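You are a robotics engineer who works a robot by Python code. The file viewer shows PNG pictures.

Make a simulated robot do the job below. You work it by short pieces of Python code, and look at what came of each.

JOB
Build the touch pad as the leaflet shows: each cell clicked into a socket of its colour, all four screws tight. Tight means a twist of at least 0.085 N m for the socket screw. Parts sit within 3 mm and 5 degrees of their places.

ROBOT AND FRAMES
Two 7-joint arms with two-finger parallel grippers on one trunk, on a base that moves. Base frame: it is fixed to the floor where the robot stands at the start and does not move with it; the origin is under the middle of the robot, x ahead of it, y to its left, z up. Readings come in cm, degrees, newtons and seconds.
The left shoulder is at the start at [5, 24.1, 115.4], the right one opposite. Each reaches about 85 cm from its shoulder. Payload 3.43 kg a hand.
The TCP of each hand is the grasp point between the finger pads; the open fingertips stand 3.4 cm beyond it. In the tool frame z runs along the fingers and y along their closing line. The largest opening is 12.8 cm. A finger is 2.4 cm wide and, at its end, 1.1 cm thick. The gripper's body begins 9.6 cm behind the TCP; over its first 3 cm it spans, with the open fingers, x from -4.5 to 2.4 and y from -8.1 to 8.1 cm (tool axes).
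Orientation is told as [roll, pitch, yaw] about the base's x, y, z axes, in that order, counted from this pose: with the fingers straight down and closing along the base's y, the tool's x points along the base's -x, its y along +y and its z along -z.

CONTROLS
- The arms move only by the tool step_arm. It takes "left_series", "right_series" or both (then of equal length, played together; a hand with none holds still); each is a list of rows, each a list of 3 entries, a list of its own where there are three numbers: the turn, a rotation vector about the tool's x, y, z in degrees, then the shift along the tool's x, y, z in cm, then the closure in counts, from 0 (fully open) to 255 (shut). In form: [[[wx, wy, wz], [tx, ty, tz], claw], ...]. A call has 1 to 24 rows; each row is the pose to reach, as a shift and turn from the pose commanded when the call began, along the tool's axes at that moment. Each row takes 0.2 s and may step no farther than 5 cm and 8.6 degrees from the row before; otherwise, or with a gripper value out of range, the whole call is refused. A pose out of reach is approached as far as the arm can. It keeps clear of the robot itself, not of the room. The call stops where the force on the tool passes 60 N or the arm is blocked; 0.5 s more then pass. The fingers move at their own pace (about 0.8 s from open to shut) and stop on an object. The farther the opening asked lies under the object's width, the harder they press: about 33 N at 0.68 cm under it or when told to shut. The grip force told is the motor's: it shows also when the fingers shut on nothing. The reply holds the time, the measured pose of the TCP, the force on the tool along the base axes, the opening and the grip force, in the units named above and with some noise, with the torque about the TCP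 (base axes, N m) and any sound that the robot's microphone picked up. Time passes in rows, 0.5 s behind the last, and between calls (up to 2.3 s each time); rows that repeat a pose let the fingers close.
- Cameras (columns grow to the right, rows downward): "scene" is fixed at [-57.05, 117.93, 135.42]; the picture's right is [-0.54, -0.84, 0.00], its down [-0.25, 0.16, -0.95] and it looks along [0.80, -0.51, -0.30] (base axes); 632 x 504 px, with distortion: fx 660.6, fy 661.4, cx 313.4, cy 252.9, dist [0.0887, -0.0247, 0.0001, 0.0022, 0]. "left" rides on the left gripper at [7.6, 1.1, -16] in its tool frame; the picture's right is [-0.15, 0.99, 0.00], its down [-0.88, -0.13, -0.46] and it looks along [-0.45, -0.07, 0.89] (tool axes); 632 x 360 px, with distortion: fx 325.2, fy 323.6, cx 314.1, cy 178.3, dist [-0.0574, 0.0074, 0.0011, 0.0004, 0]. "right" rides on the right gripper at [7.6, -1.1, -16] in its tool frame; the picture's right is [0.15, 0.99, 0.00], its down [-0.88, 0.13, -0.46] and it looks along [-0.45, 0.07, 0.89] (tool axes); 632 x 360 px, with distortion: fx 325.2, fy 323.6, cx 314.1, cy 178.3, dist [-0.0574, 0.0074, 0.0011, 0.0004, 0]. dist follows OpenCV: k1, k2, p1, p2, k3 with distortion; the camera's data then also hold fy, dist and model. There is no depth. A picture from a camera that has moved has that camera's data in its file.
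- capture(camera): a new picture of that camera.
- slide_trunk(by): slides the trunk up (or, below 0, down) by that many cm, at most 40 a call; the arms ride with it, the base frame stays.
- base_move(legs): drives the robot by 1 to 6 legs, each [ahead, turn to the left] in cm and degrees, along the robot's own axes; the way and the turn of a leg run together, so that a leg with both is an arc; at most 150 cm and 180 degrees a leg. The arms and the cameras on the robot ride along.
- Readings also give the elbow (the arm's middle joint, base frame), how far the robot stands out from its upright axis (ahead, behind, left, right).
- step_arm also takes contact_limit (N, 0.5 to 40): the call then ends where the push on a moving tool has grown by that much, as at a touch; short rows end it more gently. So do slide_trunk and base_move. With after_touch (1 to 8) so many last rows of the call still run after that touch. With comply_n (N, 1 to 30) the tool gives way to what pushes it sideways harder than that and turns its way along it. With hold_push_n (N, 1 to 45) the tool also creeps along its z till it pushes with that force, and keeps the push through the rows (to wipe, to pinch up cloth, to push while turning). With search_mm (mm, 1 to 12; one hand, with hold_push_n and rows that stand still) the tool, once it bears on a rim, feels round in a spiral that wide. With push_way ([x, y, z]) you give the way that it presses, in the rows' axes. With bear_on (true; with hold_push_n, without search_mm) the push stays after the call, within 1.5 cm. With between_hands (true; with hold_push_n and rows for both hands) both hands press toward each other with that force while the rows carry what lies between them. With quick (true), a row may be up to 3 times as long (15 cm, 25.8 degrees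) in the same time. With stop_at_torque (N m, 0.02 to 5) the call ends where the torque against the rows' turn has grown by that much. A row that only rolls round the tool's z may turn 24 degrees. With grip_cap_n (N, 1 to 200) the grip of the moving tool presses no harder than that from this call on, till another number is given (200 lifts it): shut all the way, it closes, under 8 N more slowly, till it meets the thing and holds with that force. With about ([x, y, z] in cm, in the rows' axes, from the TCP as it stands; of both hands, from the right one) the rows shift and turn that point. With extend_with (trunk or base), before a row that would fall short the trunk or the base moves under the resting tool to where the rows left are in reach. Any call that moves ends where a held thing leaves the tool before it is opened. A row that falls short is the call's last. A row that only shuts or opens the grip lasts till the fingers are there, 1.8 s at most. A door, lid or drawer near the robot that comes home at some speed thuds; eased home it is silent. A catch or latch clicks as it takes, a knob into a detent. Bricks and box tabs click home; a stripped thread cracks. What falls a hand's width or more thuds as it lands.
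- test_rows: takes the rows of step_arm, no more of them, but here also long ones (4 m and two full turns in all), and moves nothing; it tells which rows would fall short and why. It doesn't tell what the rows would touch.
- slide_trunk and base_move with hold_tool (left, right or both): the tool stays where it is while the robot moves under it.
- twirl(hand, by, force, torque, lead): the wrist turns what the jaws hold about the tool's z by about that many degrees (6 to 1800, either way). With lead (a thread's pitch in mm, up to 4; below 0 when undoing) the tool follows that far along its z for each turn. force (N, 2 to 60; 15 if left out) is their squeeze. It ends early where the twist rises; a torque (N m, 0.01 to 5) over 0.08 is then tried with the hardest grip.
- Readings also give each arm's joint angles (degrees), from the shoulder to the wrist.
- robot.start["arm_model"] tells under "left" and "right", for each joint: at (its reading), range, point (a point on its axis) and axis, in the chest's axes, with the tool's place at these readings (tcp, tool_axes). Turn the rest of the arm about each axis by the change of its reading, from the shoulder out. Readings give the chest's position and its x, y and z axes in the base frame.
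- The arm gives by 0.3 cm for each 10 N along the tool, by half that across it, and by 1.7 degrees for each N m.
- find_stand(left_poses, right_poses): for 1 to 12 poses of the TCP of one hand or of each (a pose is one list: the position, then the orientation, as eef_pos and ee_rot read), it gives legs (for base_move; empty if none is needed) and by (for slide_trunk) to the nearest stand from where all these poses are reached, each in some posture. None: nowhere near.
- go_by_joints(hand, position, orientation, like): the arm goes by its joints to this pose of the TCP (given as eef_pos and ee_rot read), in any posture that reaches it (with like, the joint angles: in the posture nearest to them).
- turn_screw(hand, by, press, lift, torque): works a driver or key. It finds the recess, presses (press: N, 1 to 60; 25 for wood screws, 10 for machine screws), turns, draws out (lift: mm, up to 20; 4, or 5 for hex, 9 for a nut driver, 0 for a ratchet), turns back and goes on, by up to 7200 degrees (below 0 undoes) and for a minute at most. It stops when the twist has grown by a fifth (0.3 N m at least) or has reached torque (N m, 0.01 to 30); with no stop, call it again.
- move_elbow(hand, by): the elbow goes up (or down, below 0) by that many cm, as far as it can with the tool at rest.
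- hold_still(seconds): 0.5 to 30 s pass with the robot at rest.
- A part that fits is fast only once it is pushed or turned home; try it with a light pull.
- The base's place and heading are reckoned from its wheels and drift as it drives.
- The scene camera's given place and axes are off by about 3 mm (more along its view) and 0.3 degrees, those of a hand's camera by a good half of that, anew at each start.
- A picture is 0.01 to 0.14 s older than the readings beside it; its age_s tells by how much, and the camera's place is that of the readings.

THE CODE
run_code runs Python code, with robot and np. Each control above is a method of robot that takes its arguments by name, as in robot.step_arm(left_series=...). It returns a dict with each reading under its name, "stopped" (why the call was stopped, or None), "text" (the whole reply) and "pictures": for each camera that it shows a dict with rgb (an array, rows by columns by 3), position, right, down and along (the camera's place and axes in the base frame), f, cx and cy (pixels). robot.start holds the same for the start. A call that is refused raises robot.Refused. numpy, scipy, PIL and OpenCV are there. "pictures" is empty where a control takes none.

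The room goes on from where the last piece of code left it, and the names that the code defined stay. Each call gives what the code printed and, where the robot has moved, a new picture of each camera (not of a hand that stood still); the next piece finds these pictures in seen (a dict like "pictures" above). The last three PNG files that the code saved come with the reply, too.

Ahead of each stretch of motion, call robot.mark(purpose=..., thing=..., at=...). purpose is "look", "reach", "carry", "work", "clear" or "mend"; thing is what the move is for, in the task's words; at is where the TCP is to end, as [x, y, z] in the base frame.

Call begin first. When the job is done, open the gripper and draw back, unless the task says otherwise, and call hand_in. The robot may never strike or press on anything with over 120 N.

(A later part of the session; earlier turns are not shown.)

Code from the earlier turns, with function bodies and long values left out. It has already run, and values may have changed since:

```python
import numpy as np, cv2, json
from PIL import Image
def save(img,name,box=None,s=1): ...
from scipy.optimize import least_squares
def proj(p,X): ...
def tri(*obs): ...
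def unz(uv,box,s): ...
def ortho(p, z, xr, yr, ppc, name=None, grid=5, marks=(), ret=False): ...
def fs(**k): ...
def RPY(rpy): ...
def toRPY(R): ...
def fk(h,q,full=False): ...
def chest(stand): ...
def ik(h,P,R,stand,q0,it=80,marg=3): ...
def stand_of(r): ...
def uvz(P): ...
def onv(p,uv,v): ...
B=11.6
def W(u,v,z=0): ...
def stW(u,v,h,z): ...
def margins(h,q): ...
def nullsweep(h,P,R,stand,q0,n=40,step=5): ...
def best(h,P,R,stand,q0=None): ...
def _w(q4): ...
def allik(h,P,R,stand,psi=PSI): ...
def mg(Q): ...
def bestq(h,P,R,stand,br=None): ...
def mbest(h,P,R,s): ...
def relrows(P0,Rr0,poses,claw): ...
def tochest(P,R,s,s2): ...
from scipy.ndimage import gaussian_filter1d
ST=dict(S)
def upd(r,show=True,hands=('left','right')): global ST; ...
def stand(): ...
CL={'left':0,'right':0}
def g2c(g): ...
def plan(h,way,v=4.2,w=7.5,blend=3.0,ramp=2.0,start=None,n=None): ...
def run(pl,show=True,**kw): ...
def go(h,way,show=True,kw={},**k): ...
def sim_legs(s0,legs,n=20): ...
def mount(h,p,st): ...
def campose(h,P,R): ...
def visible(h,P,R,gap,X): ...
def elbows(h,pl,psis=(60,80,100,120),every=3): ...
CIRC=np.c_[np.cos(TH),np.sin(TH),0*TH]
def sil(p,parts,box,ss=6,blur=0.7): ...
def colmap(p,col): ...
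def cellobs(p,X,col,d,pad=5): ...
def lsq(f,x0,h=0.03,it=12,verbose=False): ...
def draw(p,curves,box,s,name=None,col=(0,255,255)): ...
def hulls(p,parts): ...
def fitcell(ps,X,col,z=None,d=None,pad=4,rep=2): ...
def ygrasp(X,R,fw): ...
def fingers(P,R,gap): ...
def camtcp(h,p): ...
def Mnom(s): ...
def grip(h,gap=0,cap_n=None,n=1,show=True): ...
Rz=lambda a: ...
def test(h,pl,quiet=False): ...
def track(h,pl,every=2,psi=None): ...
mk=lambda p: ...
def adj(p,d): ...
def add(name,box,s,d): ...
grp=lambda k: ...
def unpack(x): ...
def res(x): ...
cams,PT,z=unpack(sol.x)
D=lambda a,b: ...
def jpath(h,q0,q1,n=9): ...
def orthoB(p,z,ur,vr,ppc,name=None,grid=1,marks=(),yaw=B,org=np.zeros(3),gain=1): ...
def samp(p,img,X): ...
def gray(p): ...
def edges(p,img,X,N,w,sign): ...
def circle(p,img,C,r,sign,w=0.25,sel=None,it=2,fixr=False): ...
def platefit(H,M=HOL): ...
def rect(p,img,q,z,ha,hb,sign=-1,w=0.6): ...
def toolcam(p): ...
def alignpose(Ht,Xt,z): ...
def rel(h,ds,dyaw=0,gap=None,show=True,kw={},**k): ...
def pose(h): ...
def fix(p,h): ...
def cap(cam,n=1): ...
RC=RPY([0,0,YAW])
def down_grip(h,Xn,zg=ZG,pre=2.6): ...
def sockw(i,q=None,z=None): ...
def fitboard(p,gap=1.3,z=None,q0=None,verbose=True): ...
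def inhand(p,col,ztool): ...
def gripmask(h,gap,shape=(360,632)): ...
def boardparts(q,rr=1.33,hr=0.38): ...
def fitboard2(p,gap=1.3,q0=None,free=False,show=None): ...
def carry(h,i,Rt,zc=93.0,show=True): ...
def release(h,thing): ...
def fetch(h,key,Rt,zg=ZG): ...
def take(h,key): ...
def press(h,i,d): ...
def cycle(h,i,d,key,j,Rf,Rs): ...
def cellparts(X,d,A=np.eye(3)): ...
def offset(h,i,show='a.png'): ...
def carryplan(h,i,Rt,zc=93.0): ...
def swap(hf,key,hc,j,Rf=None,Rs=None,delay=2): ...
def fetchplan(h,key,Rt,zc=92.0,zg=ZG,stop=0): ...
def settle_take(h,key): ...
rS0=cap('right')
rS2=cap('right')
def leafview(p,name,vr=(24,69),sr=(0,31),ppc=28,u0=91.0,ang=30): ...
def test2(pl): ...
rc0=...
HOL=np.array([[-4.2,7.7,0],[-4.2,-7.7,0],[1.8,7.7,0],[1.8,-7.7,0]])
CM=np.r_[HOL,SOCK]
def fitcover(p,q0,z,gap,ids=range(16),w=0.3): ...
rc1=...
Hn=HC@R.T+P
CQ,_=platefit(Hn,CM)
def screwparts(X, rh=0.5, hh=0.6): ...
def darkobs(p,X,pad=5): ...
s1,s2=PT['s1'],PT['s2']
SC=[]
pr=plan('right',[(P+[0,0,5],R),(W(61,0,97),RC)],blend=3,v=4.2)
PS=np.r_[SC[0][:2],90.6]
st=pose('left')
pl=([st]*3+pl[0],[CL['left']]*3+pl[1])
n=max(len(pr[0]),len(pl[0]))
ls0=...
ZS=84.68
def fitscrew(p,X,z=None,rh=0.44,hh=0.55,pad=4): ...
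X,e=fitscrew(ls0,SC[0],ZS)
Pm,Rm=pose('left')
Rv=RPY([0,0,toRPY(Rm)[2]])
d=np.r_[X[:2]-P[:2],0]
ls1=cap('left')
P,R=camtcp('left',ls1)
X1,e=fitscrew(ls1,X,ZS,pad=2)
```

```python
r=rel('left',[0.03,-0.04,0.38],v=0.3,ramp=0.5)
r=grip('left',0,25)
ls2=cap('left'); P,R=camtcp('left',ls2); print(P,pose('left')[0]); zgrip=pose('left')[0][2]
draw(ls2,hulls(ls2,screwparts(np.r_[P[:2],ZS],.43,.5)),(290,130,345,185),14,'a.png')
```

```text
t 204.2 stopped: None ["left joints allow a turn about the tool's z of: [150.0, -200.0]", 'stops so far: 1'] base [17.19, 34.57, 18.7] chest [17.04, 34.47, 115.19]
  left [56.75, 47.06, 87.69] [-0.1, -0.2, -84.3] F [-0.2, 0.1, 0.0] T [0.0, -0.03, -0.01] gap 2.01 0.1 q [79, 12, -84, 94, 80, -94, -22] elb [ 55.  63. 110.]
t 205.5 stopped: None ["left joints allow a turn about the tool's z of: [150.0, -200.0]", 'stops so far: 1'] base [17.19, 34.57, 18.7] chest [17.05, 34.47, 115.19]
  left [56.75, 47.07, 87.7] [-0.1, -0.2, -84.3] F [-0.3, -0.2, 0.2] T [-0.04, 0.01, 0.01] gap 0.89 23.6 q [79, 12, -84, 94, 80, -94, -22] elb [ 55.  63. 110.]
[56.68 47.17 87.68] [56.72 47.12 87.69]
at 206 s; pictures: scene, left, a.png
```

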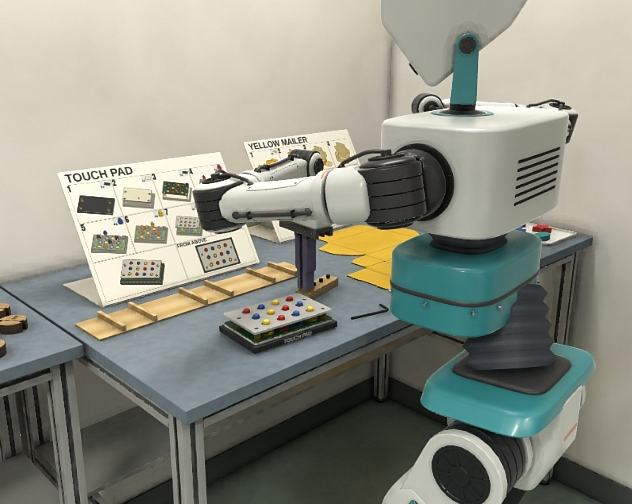

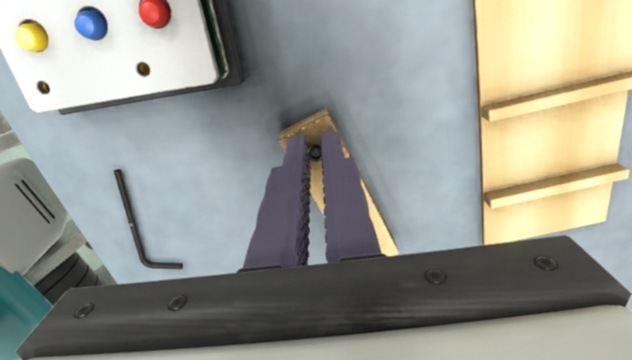

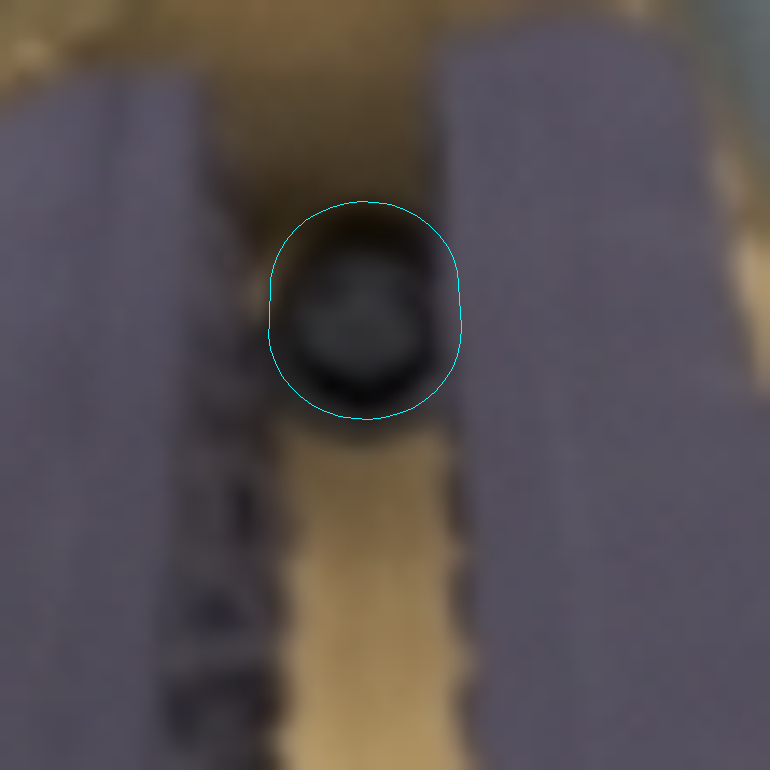

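```python
def holew(i,q=None,z=85.87): q=CQ if q is None else q; return np.r_[(Rz(q[2])@HOL[i])[:2]+q[:2],z]
def carryscrew(i,zh,Rt=None):
    Rt=RC if Rt is None else Rt
    P,R=pose('left'); PT_=holew(i); PT_[2]=zh; d=PT_-P; d[2]=0; d/=np.linalg.norm(d)
    pl=plan('left',[(np.r_[P[:2],91.3],R),(np.r_[P[:2],93.3]+d*2.5,R),(np.r_[PT_[:2],93.5]-d*1.5,Rt),(PT_,Rt)],blend=1.6,v=3,ramp=3)
    if not test('left',pl,True): return None
    robot.mark(purpose='carry',thing='screw',at=[PT_[0],PT_[1],90.0])
    return run({'left':pl})
r=carryscrew(2,91.6)
ls3=cap('left'); sc5=cap('scene'); P,R=camtcp('left',ls3)
save(ls3['rgb'],'a.png',(270,90,370,190),10); 
c=proj(sc5,P-[0,0,4]).astype(int); draw(sc5,fingers(P,R,0.9)+[P-[0,0,3.4+k] for k in (1,2)],(c[0]-25,c[1]-25,c[0]+25,c[1]+25),20,'b.png')
save(sc5['rgb'],'c.png',(c[0]-25,c[1]-25,c[0]+25,c[1]+25),20)
```

```text
t 208.6 stopped: None ["left joints allow a turn about the tool's z of: [130.0, -210.0]", 'stops so far: 1'] base [17.19, 34.57, 18.7] chest [17.02, 34.53, 115.37]
  left [46.45, 68.23, 91.47] [-0.1, -0.2, -84.3] F [1.1, 0.1, -0.4] T [-0.01, 0.01, -0.03] gap 0.89 23.4 q [77, 55, -75, 120, 86, -97, -39] elb [ 41.  82. 111.]
at 209 s; pictures: scene, left, a.png, b.png, c.png
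```

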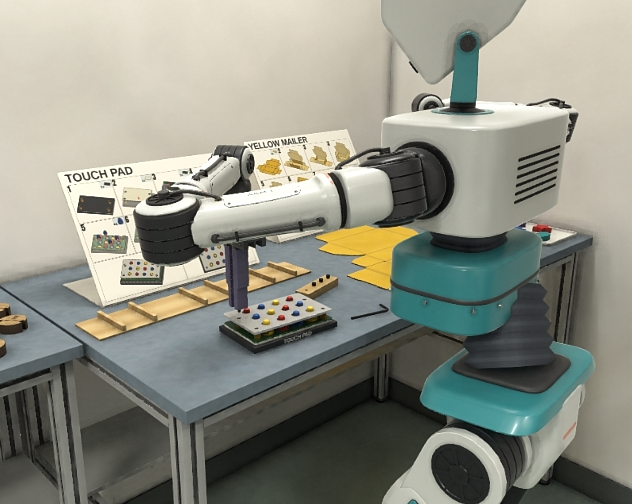

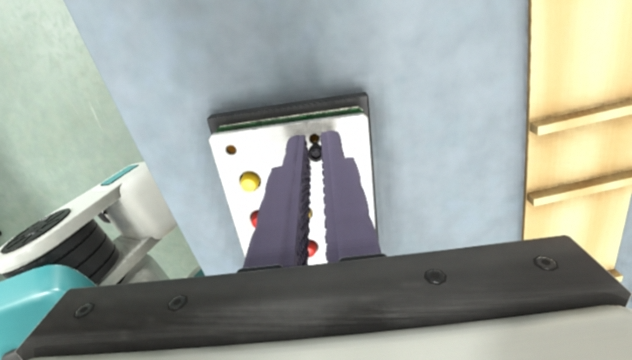

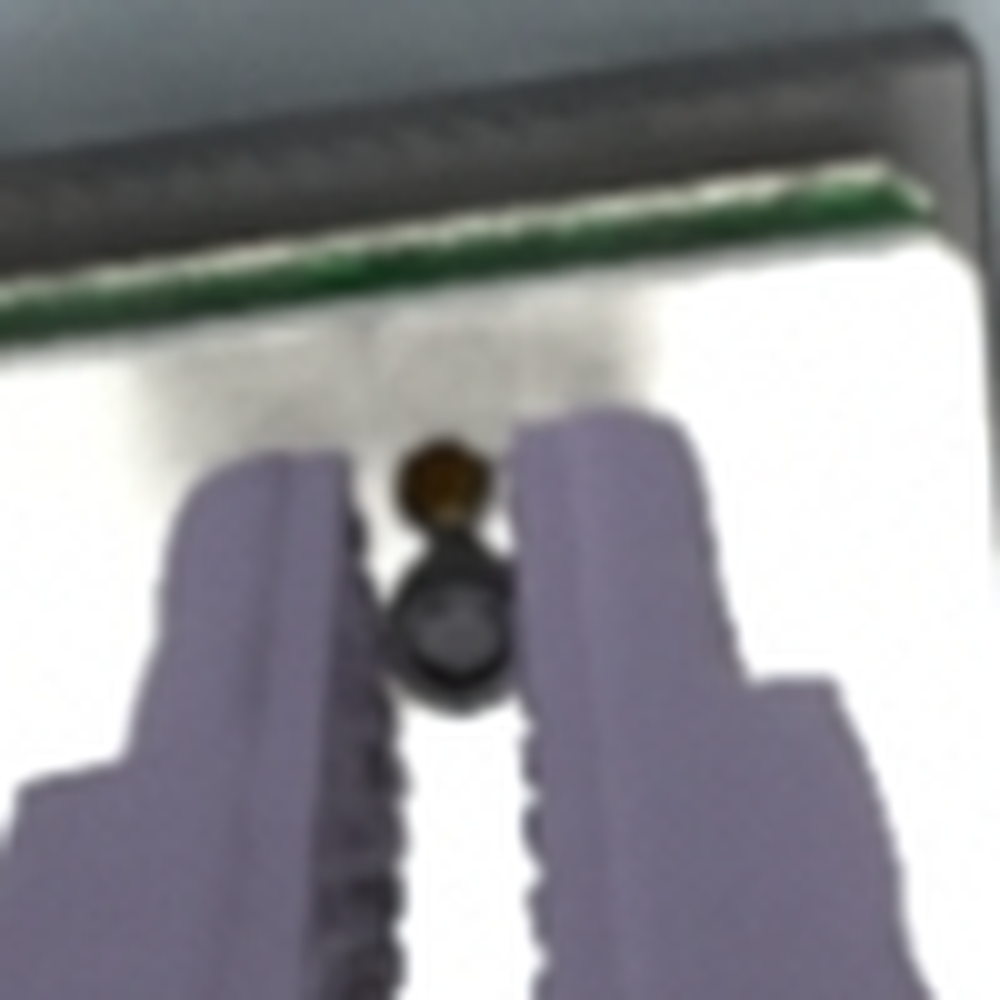

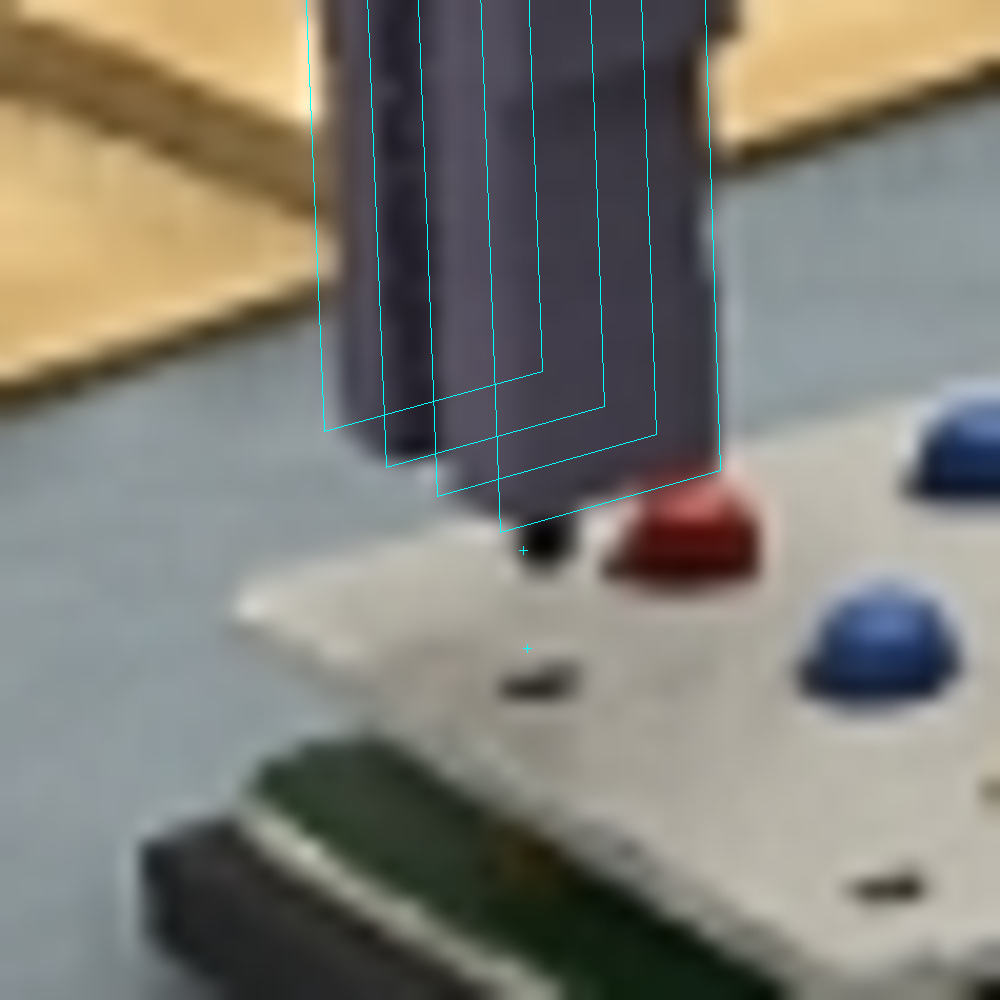

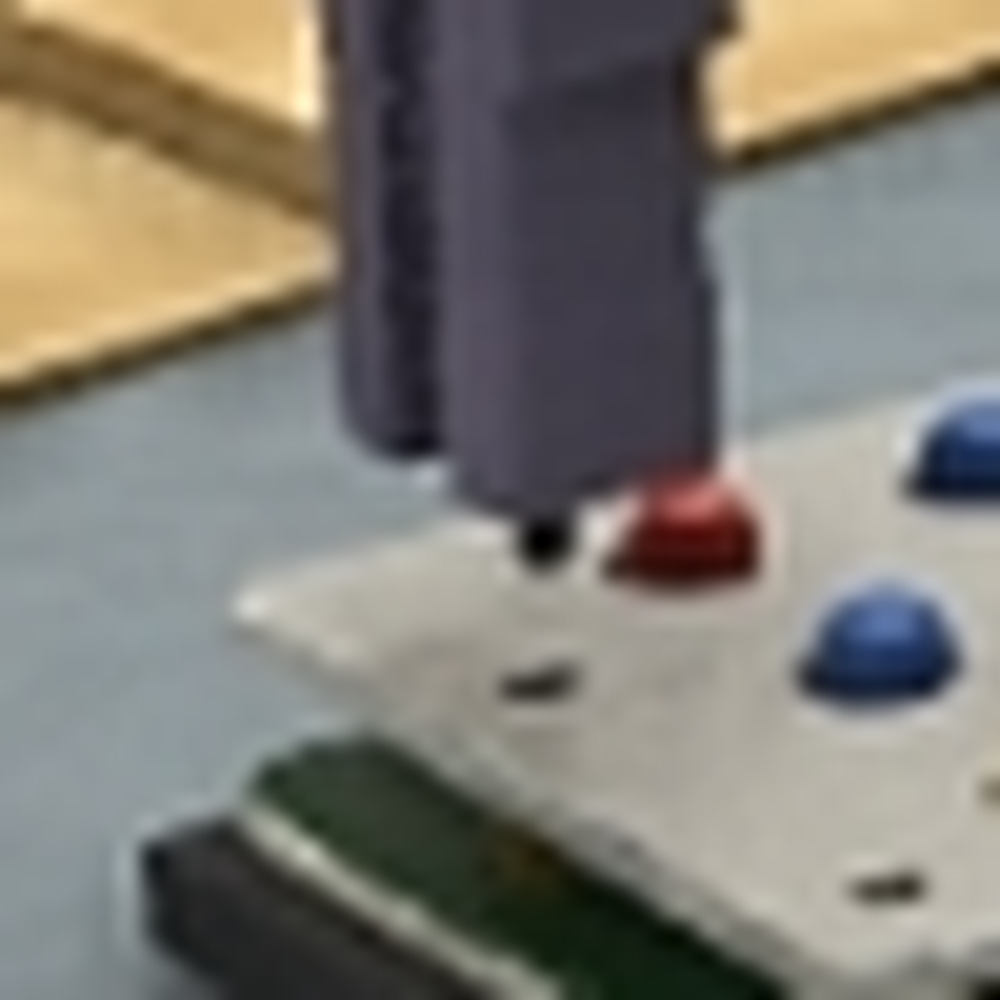

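```python
ZC=85.87
def screwmodel(x,y,ztop=2.98,rh=0.48,L=1.0):
    X=np.array([x,y,ztop]); a=np.r_[CIRC*(rh-.05)+X,CIRC*rh+X+[0,0,.05],CIRC*rh+X+[0,0,.6]]
    b=np.r_[CIRC*.3+X+[0,0,.6],CIRC*.3+X+[0,0,.6+L-.08],CIRC*.22+X+[0,0,.6+L]]; return [a,b]
def heldscrew(p,ztop=2.98):
    # far edge of the head against the bright ground, along the gap's middle line
    q=toolcam(p); g=gray(p); xs=np.linspace(-0.1,-1.2,111)
    pr=np.mean([samp(q,g,np.c_[xs,0*xs+y,0*xs+ztop+.05]) for y in(-.06,0,.06)],0)
    lo=pr[:30].min(); hi=np.percentile(pr[60:],60); i=np.nonzero(pr>(lo+hi)/2)[0]; i=i[i>np.argmin(pr[:45])][0]
    xe=np.interp((lo+hi)/2,pr[i-1:i+1],xs[i-1:i+1]); return xe+0.48
def holeoff(i,show='a.png',ztop=2.98):
    p=cap('left'); P,R=camtcp('left',p); xs=heldscrew(p,ztop); ax=R@np.array([1.,0,0])
    C=holew(i); C,r_,e=circle(p,gray(p),C,0.37,1,0.25,sel=lambda N:N@ax>-0.55,it=3,fixr=True)
    C2,r2_,e2=circle(p,gray(p),C,0.37,1,0.12,sel=lambda N:N@ax>-0.55,it=2)
    tip=P+R@[xs,-0.01,ztop+1.6]; off=Rz(-B)@(C2-tip); print('screw x',round(xs,2),'hole',C2,round(r2_,2),round(e2,3),'off',off,'tilt',toRPY(R))
    if show: draw(p,hulls(p,[a@R.T+P for a in screwmodel(xs,-0.01,ztop)])+[CIRC*r2_+C2],(290,115,345,175),15,show)
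    return off
off=holeoff(2)
I=Image.new('RGB',(1400,700)); p=cap('left')
for k,i in enumerate((0,2)): I.paste(orthoB(p,85.47,(-1,1),(-1,1),350,None,0.5,org=holew(i),gain=1.8),(700*k,0))
I.save('b.png')
```

```text
screw x -0.04 hole [46.48 68.2  85.87] 0.34 0.007 off [-0.09  0.08 -1.14] tilt [  0.03  -0.24 -84.16]
at 209 s; pictures: a.png, b.png
```

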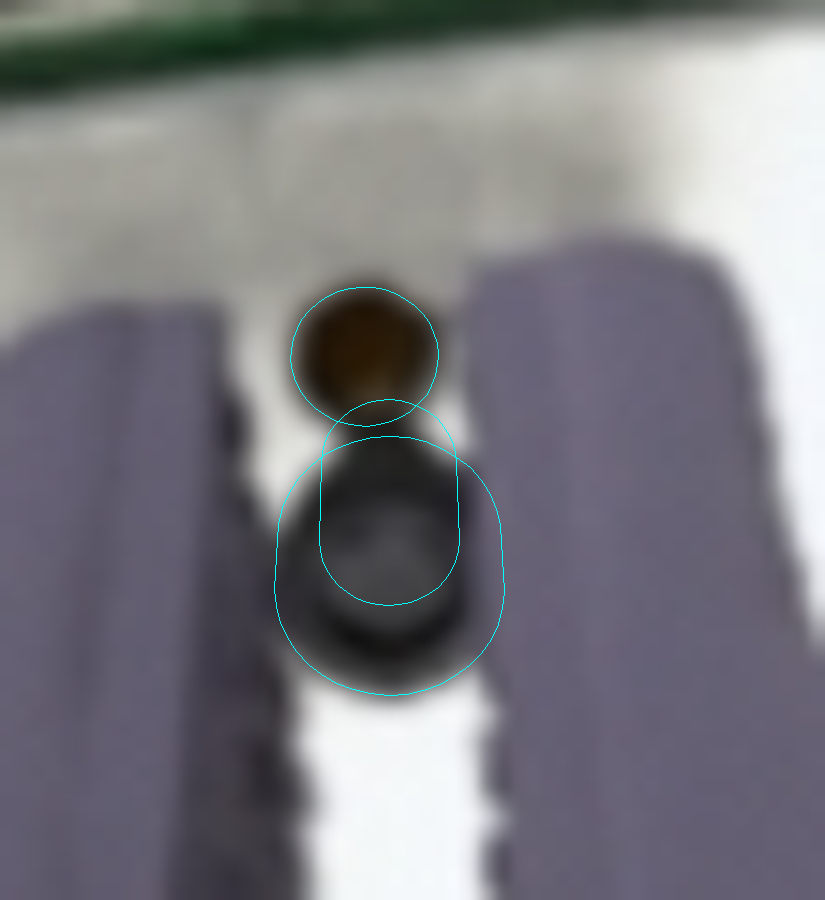

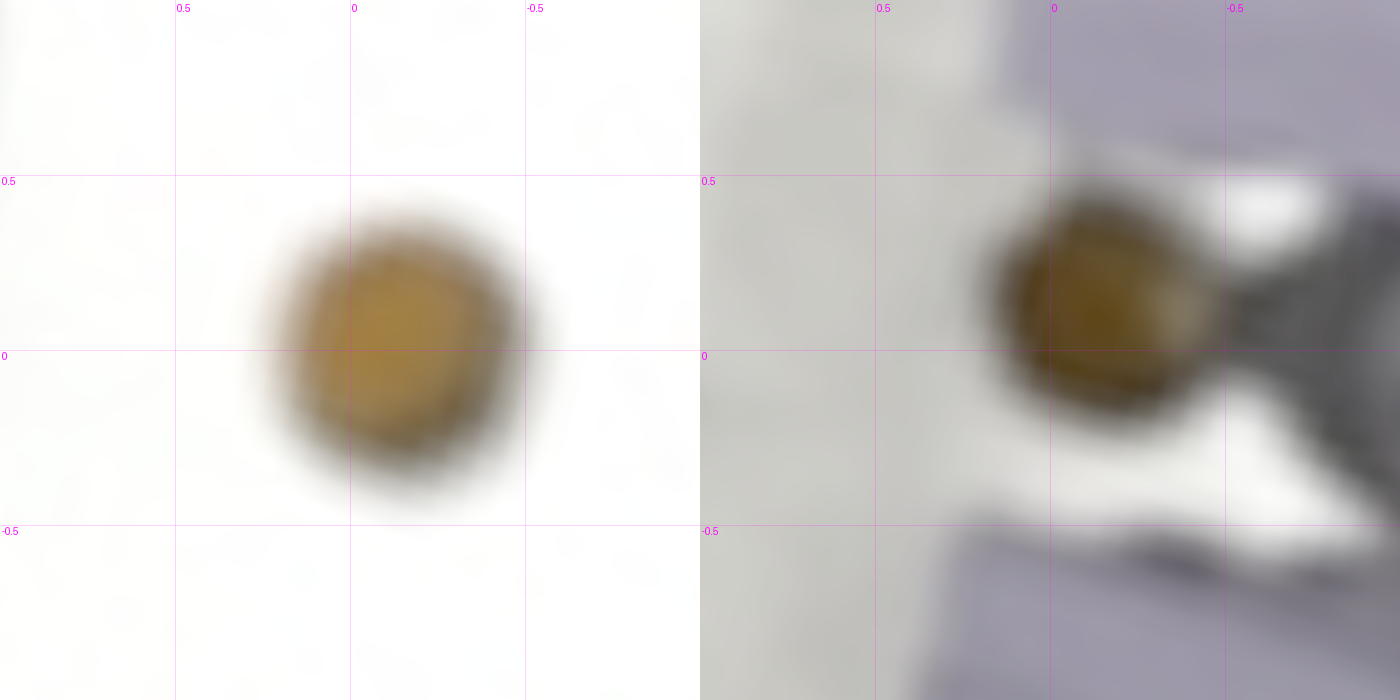

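```python
z0=pose('left')[0][2]
r=rel('left',[[-0.07,0.04,-0.5],[-0.07,0.04,-2.2]],v=0.18,ramp=1,blend=0,kw=dict(contact_limit=3))
P=pose('left')[0]; print(z0-P[2],'tip z',P[2]-4.58)
ls4=cap('left'); sc6=cap('scene'); save(ls4['rgb'],'a.png',(280,105,355,185),11); save(sc6['rgb'],'c.png',(c[0]-25,c[1]-25,c[0]+25,c[1]+25),16)
```

```text
t 211.3 stopped: stopped in row 11 (left hand): the force on the tool changed by as much as was asked; the commanded pose now lies on the row's line, as far along as the tool got ["left joints allow a turn about the tool's z of: [130.0, -210.0]", 'stops so far: 1', "stopped in row 11 (left hand): the force on the tool changed by as much as was asked; the commanded pose now lies on the row's line, as far along as the tool got"] base [17.19, 34.57, 18.7] chest [17.01, 34.53, 115.36]
  left [46.39, 68.21, 89.93] [-0.1, -0.2, -84.9] F [0.2, -0.3, 0.5] T [0.01, -0.01, -0.1] gap 0.82 25.1 q [75, 55, -76, 121, 84, -96, -40] elb [ 41.  82. 111.]
1.5789972605889062 tip z 85.37186165947496
at 211 s; pictures: scene, left, a.png, c.png
```

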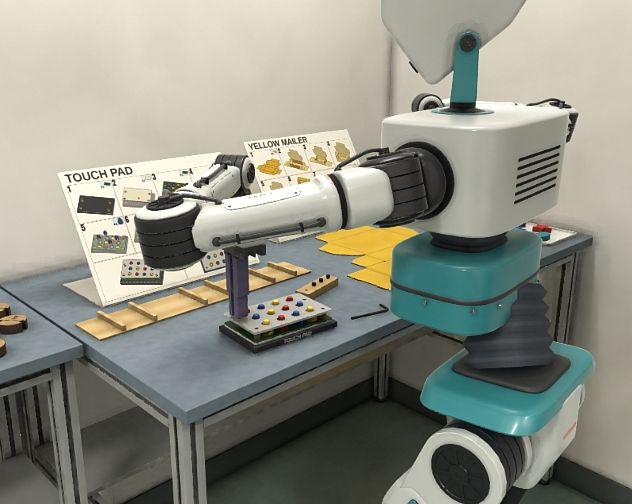

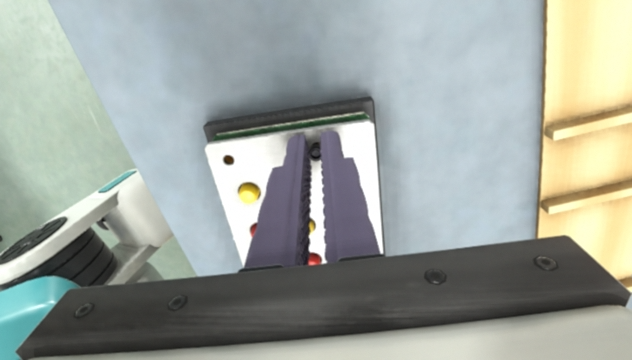

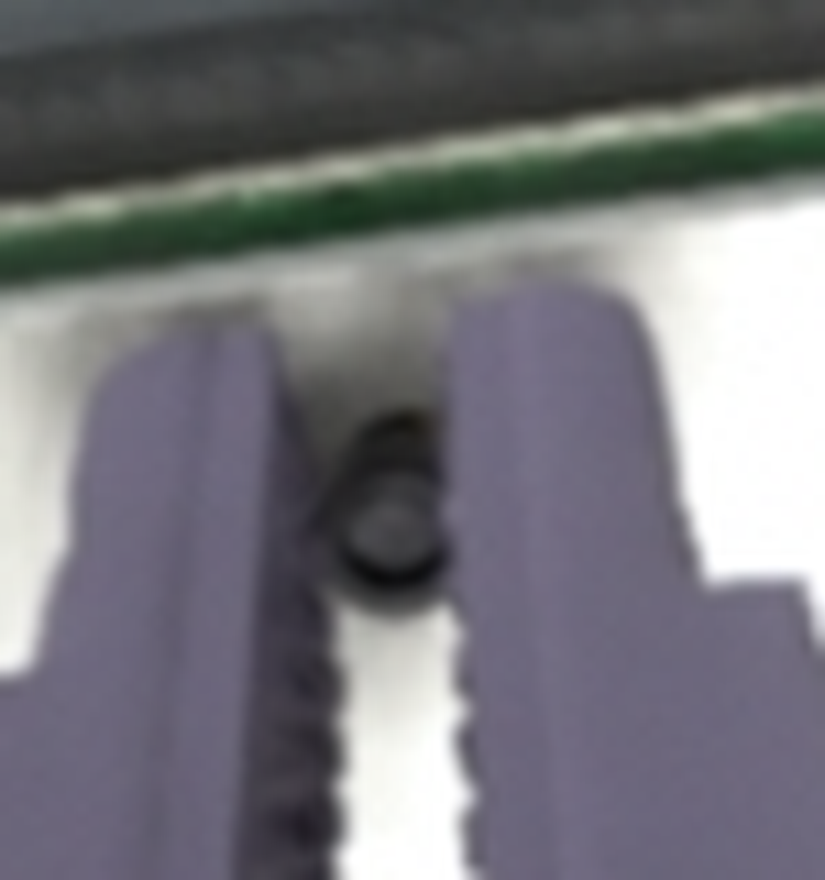

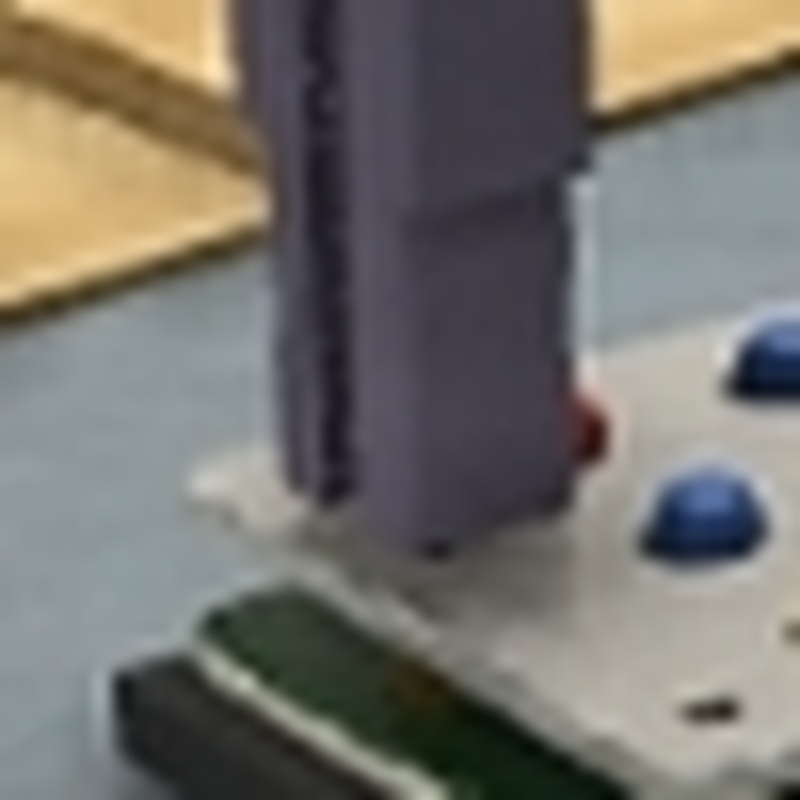

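```python
robot.mark(purpose='work',thing='screw',at=(pose('left')[0]-[0,0,0.5]).tolist())
z1=pose('left')[0][2]
r=upd(robot.twirl(hand='left',by=540,force=15,lead=1.0),hands=('left',)); print(r['text'].split('chest axes')[1])
ls5=cap('left'); sc7=cap('scene'); save(ls5['rgb'],'a.png',(280,105,355,185),11); save(sc7['rgb'],'c.png',(c[0]-25,c[1]-25,c[0]+25,c[1]+25),16); print(z1,pose('left')[0])
```

```text
t 245.9 stopped: None ['stops so far: 1', 'fingers rolled: 540.0', 'strokes: 5'] base [17.19, 34.57, 18.7] chest [17.02, 34.53, 115.37]
  left [46.16, 68.07, 89.99] [0.4, -0.4, -85.6] F [-0.3, -0.2, 0.0] T [0.02, -0.01, -0.01] gap 1.59 0.1 q [60, 52, -59, 121, 78, -104, -42] elb [ 41.  81. 106.]
: [[0.9464, 0.3231, 0.0], [-0.3231, 0.9464, 0.0], [0.0, 0.0, 1.0]]
stops so far: 1
fingers rolled: 540.0
strokes: 5
89.95186165947496 [46.29 68.1  90.03]
at 246 s; pictures: scene, left, a.png, c.png
```

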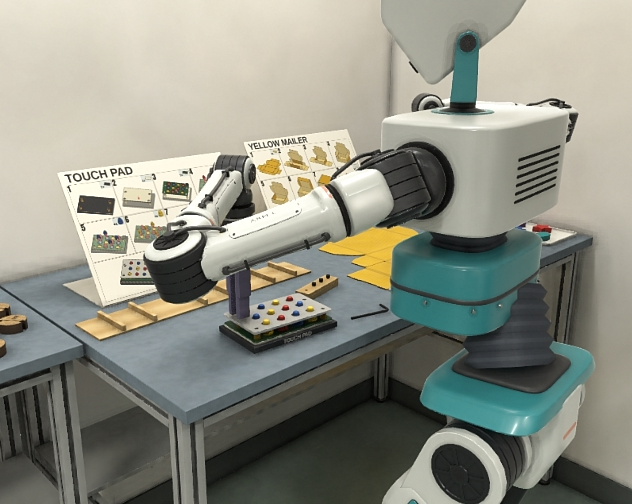

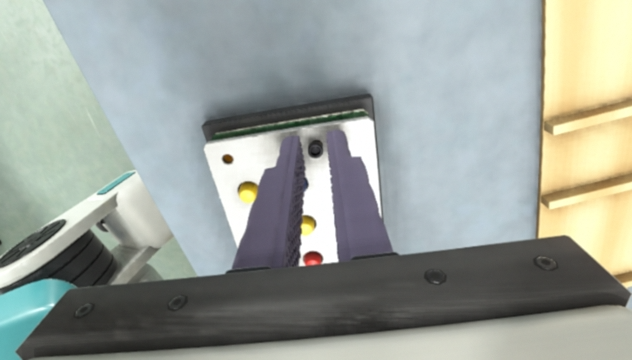

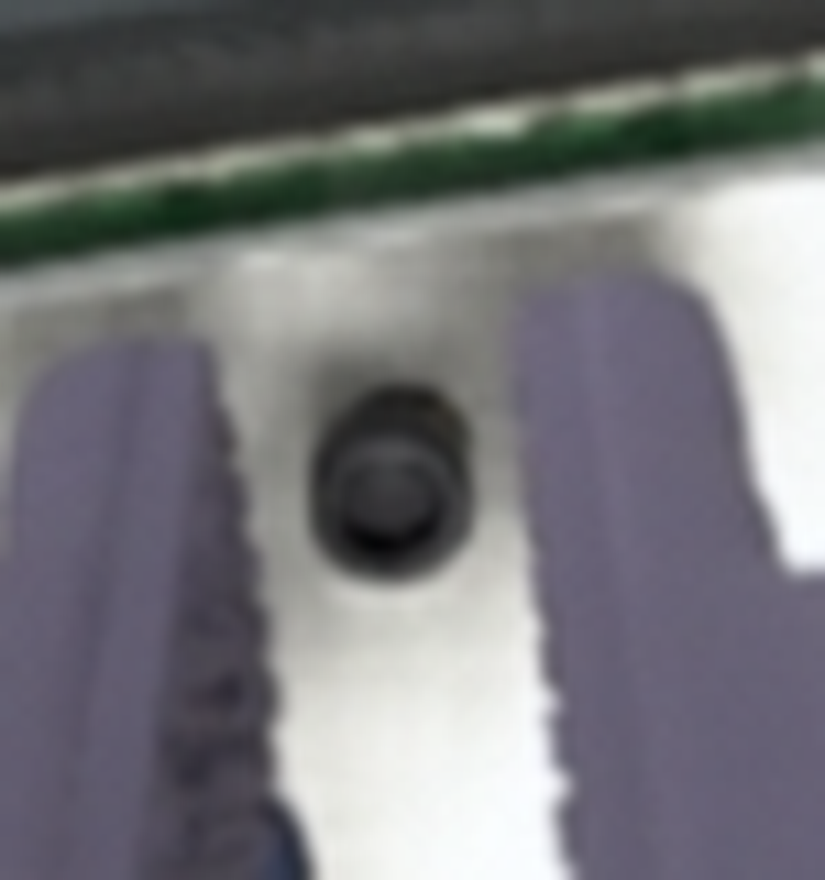

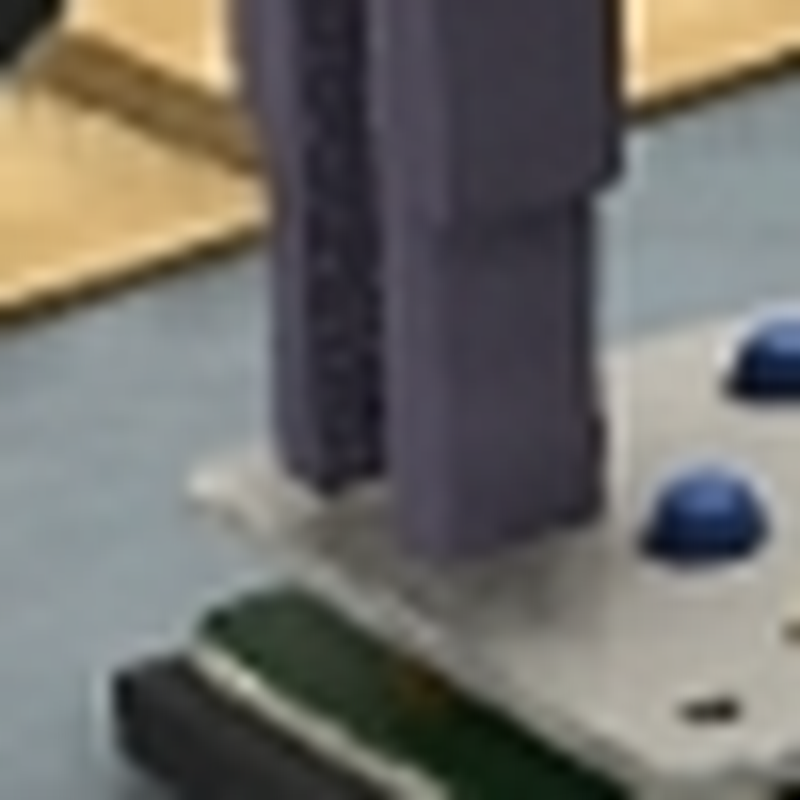

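```python
def screwprofile(p,i,name=None):
    P,R=camtcp(p['cam'],p); C=holew(i); a=p['position']-C; a[2]=0; tn=np.linalg.norm(a)/(p['position'][2]-ZC-1); a/=np.linalg.norm(a); b=np.array([-a[1],a[0],0])
    g=gray(p); s=np.linspace(-0.8,0.8,81); t=np.linspace(-1.7,1.1,281)
    G=samp(p,g,C+t[:,None,None]*a+s[None,:,None]*b)
    w=np.clip(np.percentile(G,6)+25-G,0,None); s0=(w.sum(0)*s).sum()/w.sum(); pr=G[:,abs(s-s0)<0.07].mean(1)
    d=gaussian_filter1d(pr,3,order=1); far=t[np.argmin(np.where(t<-0.3,d,0))]; near=t[np.argmax(np.where(t>0,d,0))]
    print('near',round(near,3),'far',round(far,3),'len',round(near-far,3),'H',round((near-far-0.85)/tn,2),'tan',round(tn,2))
    return orthoB(p,ZC,(-1.5,1.5),(-1.8,1.2),200,name,0.5,org=C,gain=1.6)
I=Image.new('RGB',(1200,600)); I.paste(screwprofile(ls4,2),(0,0)); I.paste(screwprofile(ls5,2),(600,0)); I.save('a.png')
print(r.keys())
```

```text
near 0.32 far -0.93 len 1.25 H 0.95 tan 0.42
near 0.4 far -0.88 len 1.28 H 1.04 tan 0.42
dict_keys(['stopped', 'text', 'clock', 'left_eef_pos', 'left_ee_rot', 'left_force', 'left_mean force', 'left_ft_torque', 'left_finger_gap', 'left_grip_force', 'left_joint angles', 'left_elbow', 'right_eef_pos', 'right_ee_rot', 'right_force', 'right_mean force', 'right_ft_torque', 'right_finger_gap', 'right_grip_force', 'right_joint angles', 'right_elbow', 'trunk travel left (down, up)', 'robot x, y, heading', 'stands out', 'chest position', 'chest axes', 'stops so far', 'fingers rolled', 'strokes', 'pictures'])
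at 246 s; pictures: a.png
```

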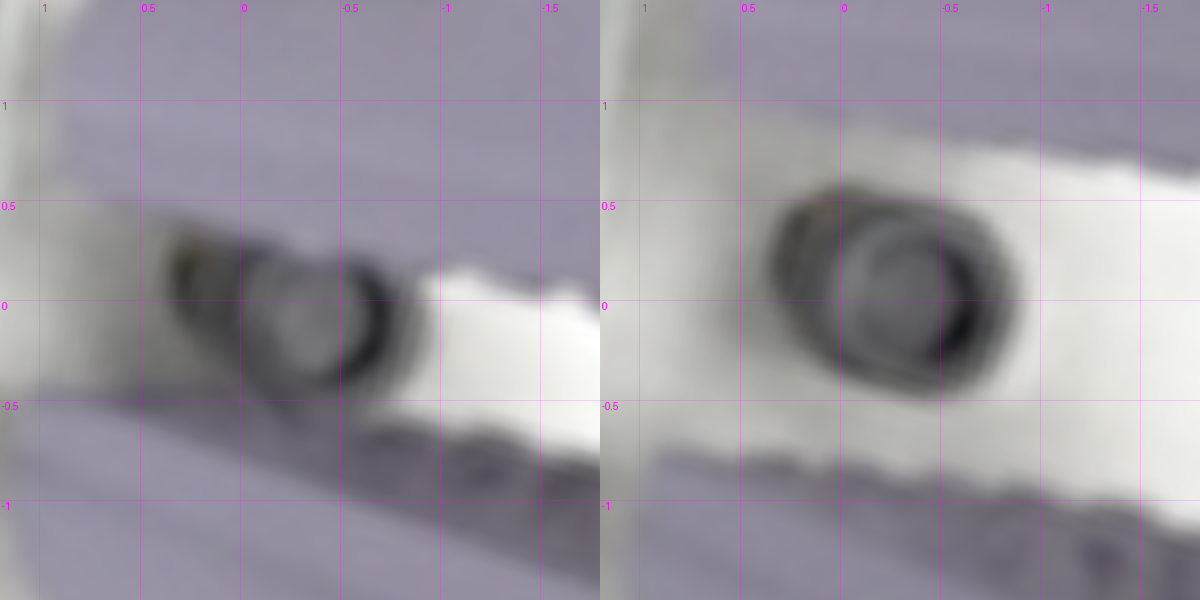

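```python
def rolls(a0,a1,claw,mx=24,z=0):
    d=a1-a0; n=int(np.ceil(abs(d)/mx+0.9)); w=np.ones(n); 
    if n>2: w[0]=w[-1]=0.55
    a=a0+d*np.cumsum(w)/w.sum(); return [[[0,0,float(x)],[0,0,z],int(claw)] for x in a]
OPEN=int(g2c(1.5))
print(robot.test_rows(left_series=rolls(0,105,OPEN)+rolls(105,-135,OPEN))['text'])
def st(r,tag=''):
    upd(r,False); P,R=pose('left')
    ex=[l for l in r['text'].split('\n') if not l.startswith(('left_','right_','chest','stands','trunk','robot x','clock','stops so','left joints'))]
    print(tag,'t',r['clock'],P,toRPY(R),'F',r['left_force'],'T',r['left_ft_torque'],'gap',r['left_finger_gap'],r['left_grip_force'],'q',np.round(r['left_joint angles']).astype(int).tolist(),ex)
    return r
r=st(robot.step_arm(left_series=[[[0,0,0],[0,0,0],255]]+rolls(0,105,255),hold_push_n=3,grip_cap_n=15),'turn'); CL['left']=255
la=cap('left'); save(la['rgb'],'a.png',(240,80,400,210),6)
```

```text
every row is in reach
turn t 248.8 [46.28 68.19 89.86] [  0.01   0.42 169.28] F [-1.3, 2.6, 3.5] T [0.01, 0.11, -0.01] gap 0.77 23.4 q [64, 53, -64, 121, 79, -102, -146] []
at 249 s; pictures: scene, left, a.png
```

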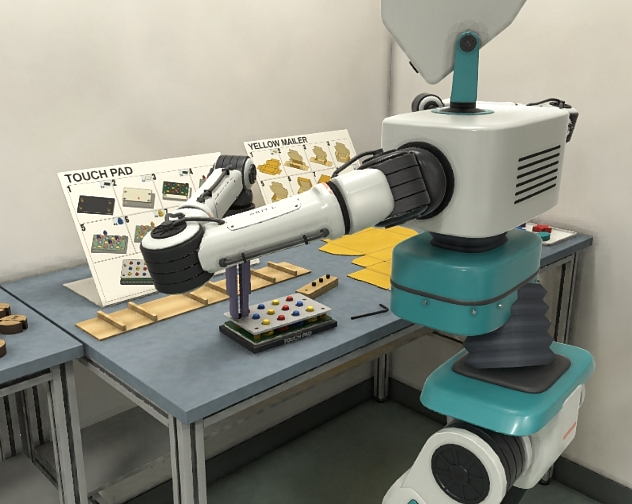

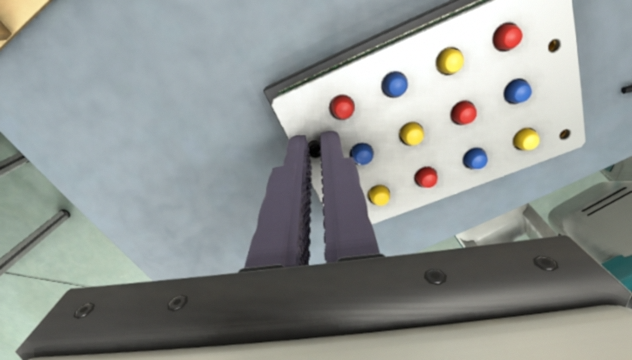

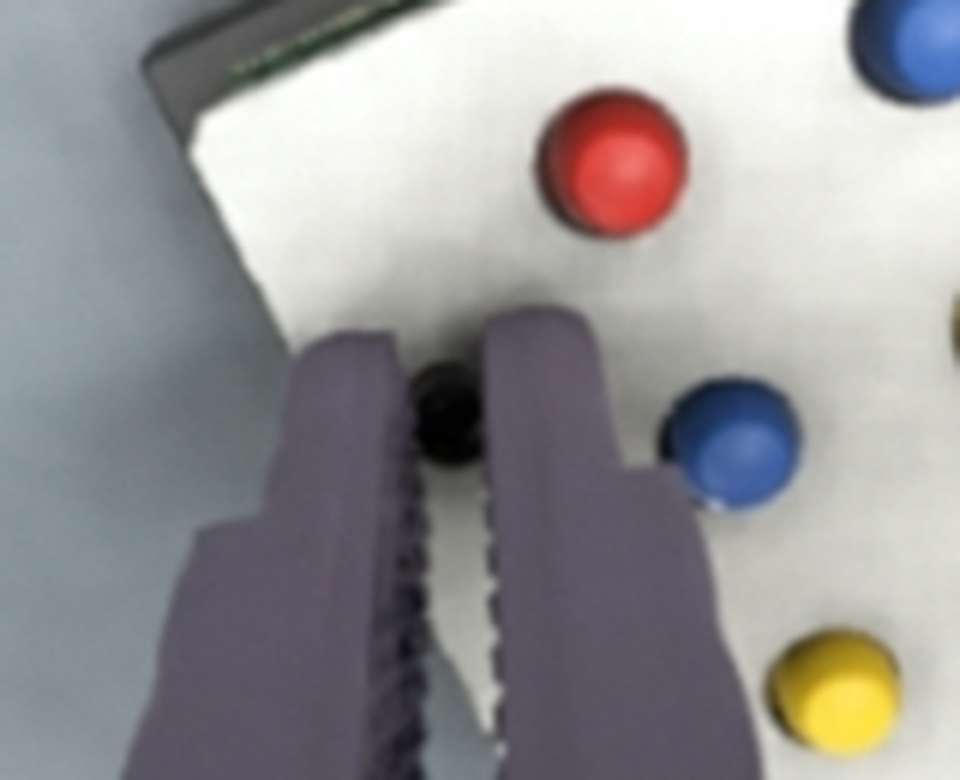

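```python
r=st(robot.step_arm(left_series=[[[0,0,0],[0,0,0],OPEN]]),'open'); CL['left']=OPEN
lb=cap('left')
r=st(robot.step_arm(left_series=rolls(0,-240,OPEN)),'back')
lc=cap('left')
def headfit(p,ztop,rh=0.43):
    q=toolcam(p); box=(303,128,330,172); g=gray(p)[box[1]:box[3],box[0]:box[2]]
    gm=gripmask('left',1.9)[box[1]:box[3],box[0]:box[2]]
    # far half of the head's rim only
    N=CIRC[(CIRC[:,0]<-0.25)]; X=np.array([0.05,0,ztop+.05])
    for it in range(3):
        off,s_=edges(q,gray(p),X+N*rh,N,0.3 if it==0 else 0.15,1); pts=X+N*(rh+off)[:,None]
        s=least_squares(lambda c:np.linalg.norm(pts[:,:2]-c,axis=1)-rh,X[:2],loss='cauchy',f_scale=0.03); X[:2]=s.x
    return X,np.median(abs(s.fun))
I=Image.new('RGB',(1500,750))
for k,p in enumerate((ls5,lb,lc)):
    P,R=camtcp('left',p); X,e=headfit(p,3.0); print(P,toRPY(R)[2],X,round(e,3),'world',P+R@X)
    I.paste(draw(toolcam(p),[CIRC*.43+X],(295,120,340,187),11),(500*k,0))
I.save('a.png')
```

```text
open t 249.8 [46.28 68.11 89.79] [ -0.02   0.46 169.02] F [-0.6, 0.5, 0.8] T [0.0, 0.0, 0.0] gap 1.49 0.0 q [64, 53, -64, 121, 79, -102, -146] []
back t 252.5 [46.24 68.19 89.82] [-0.31 -0.12 49.82] F [0.3, -1.1, 0.3] T [0.04, -0.01, 0.02] gap 1.49 0.0 q [62, 53, -62, 121, 78, -103, 94] []
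[46.42 68.14 90.07] -85.61299317365192 [ 0.12 -0.01  3.05] 0.009 world [46.43 68.23 87.02]
[46.24 68.07 89.82] 169.03410728621355 [ 0.14 -0.    3.05] 0.002 world [46.39 68.05 86.77]
[46.21 68.27 89.85] 49.9315357652037 [ 0.06 -0.05  3.05] 0.011 world [46.22 68.19 86.8 ]
at 252 s; pictures: scene, left, a.png
```

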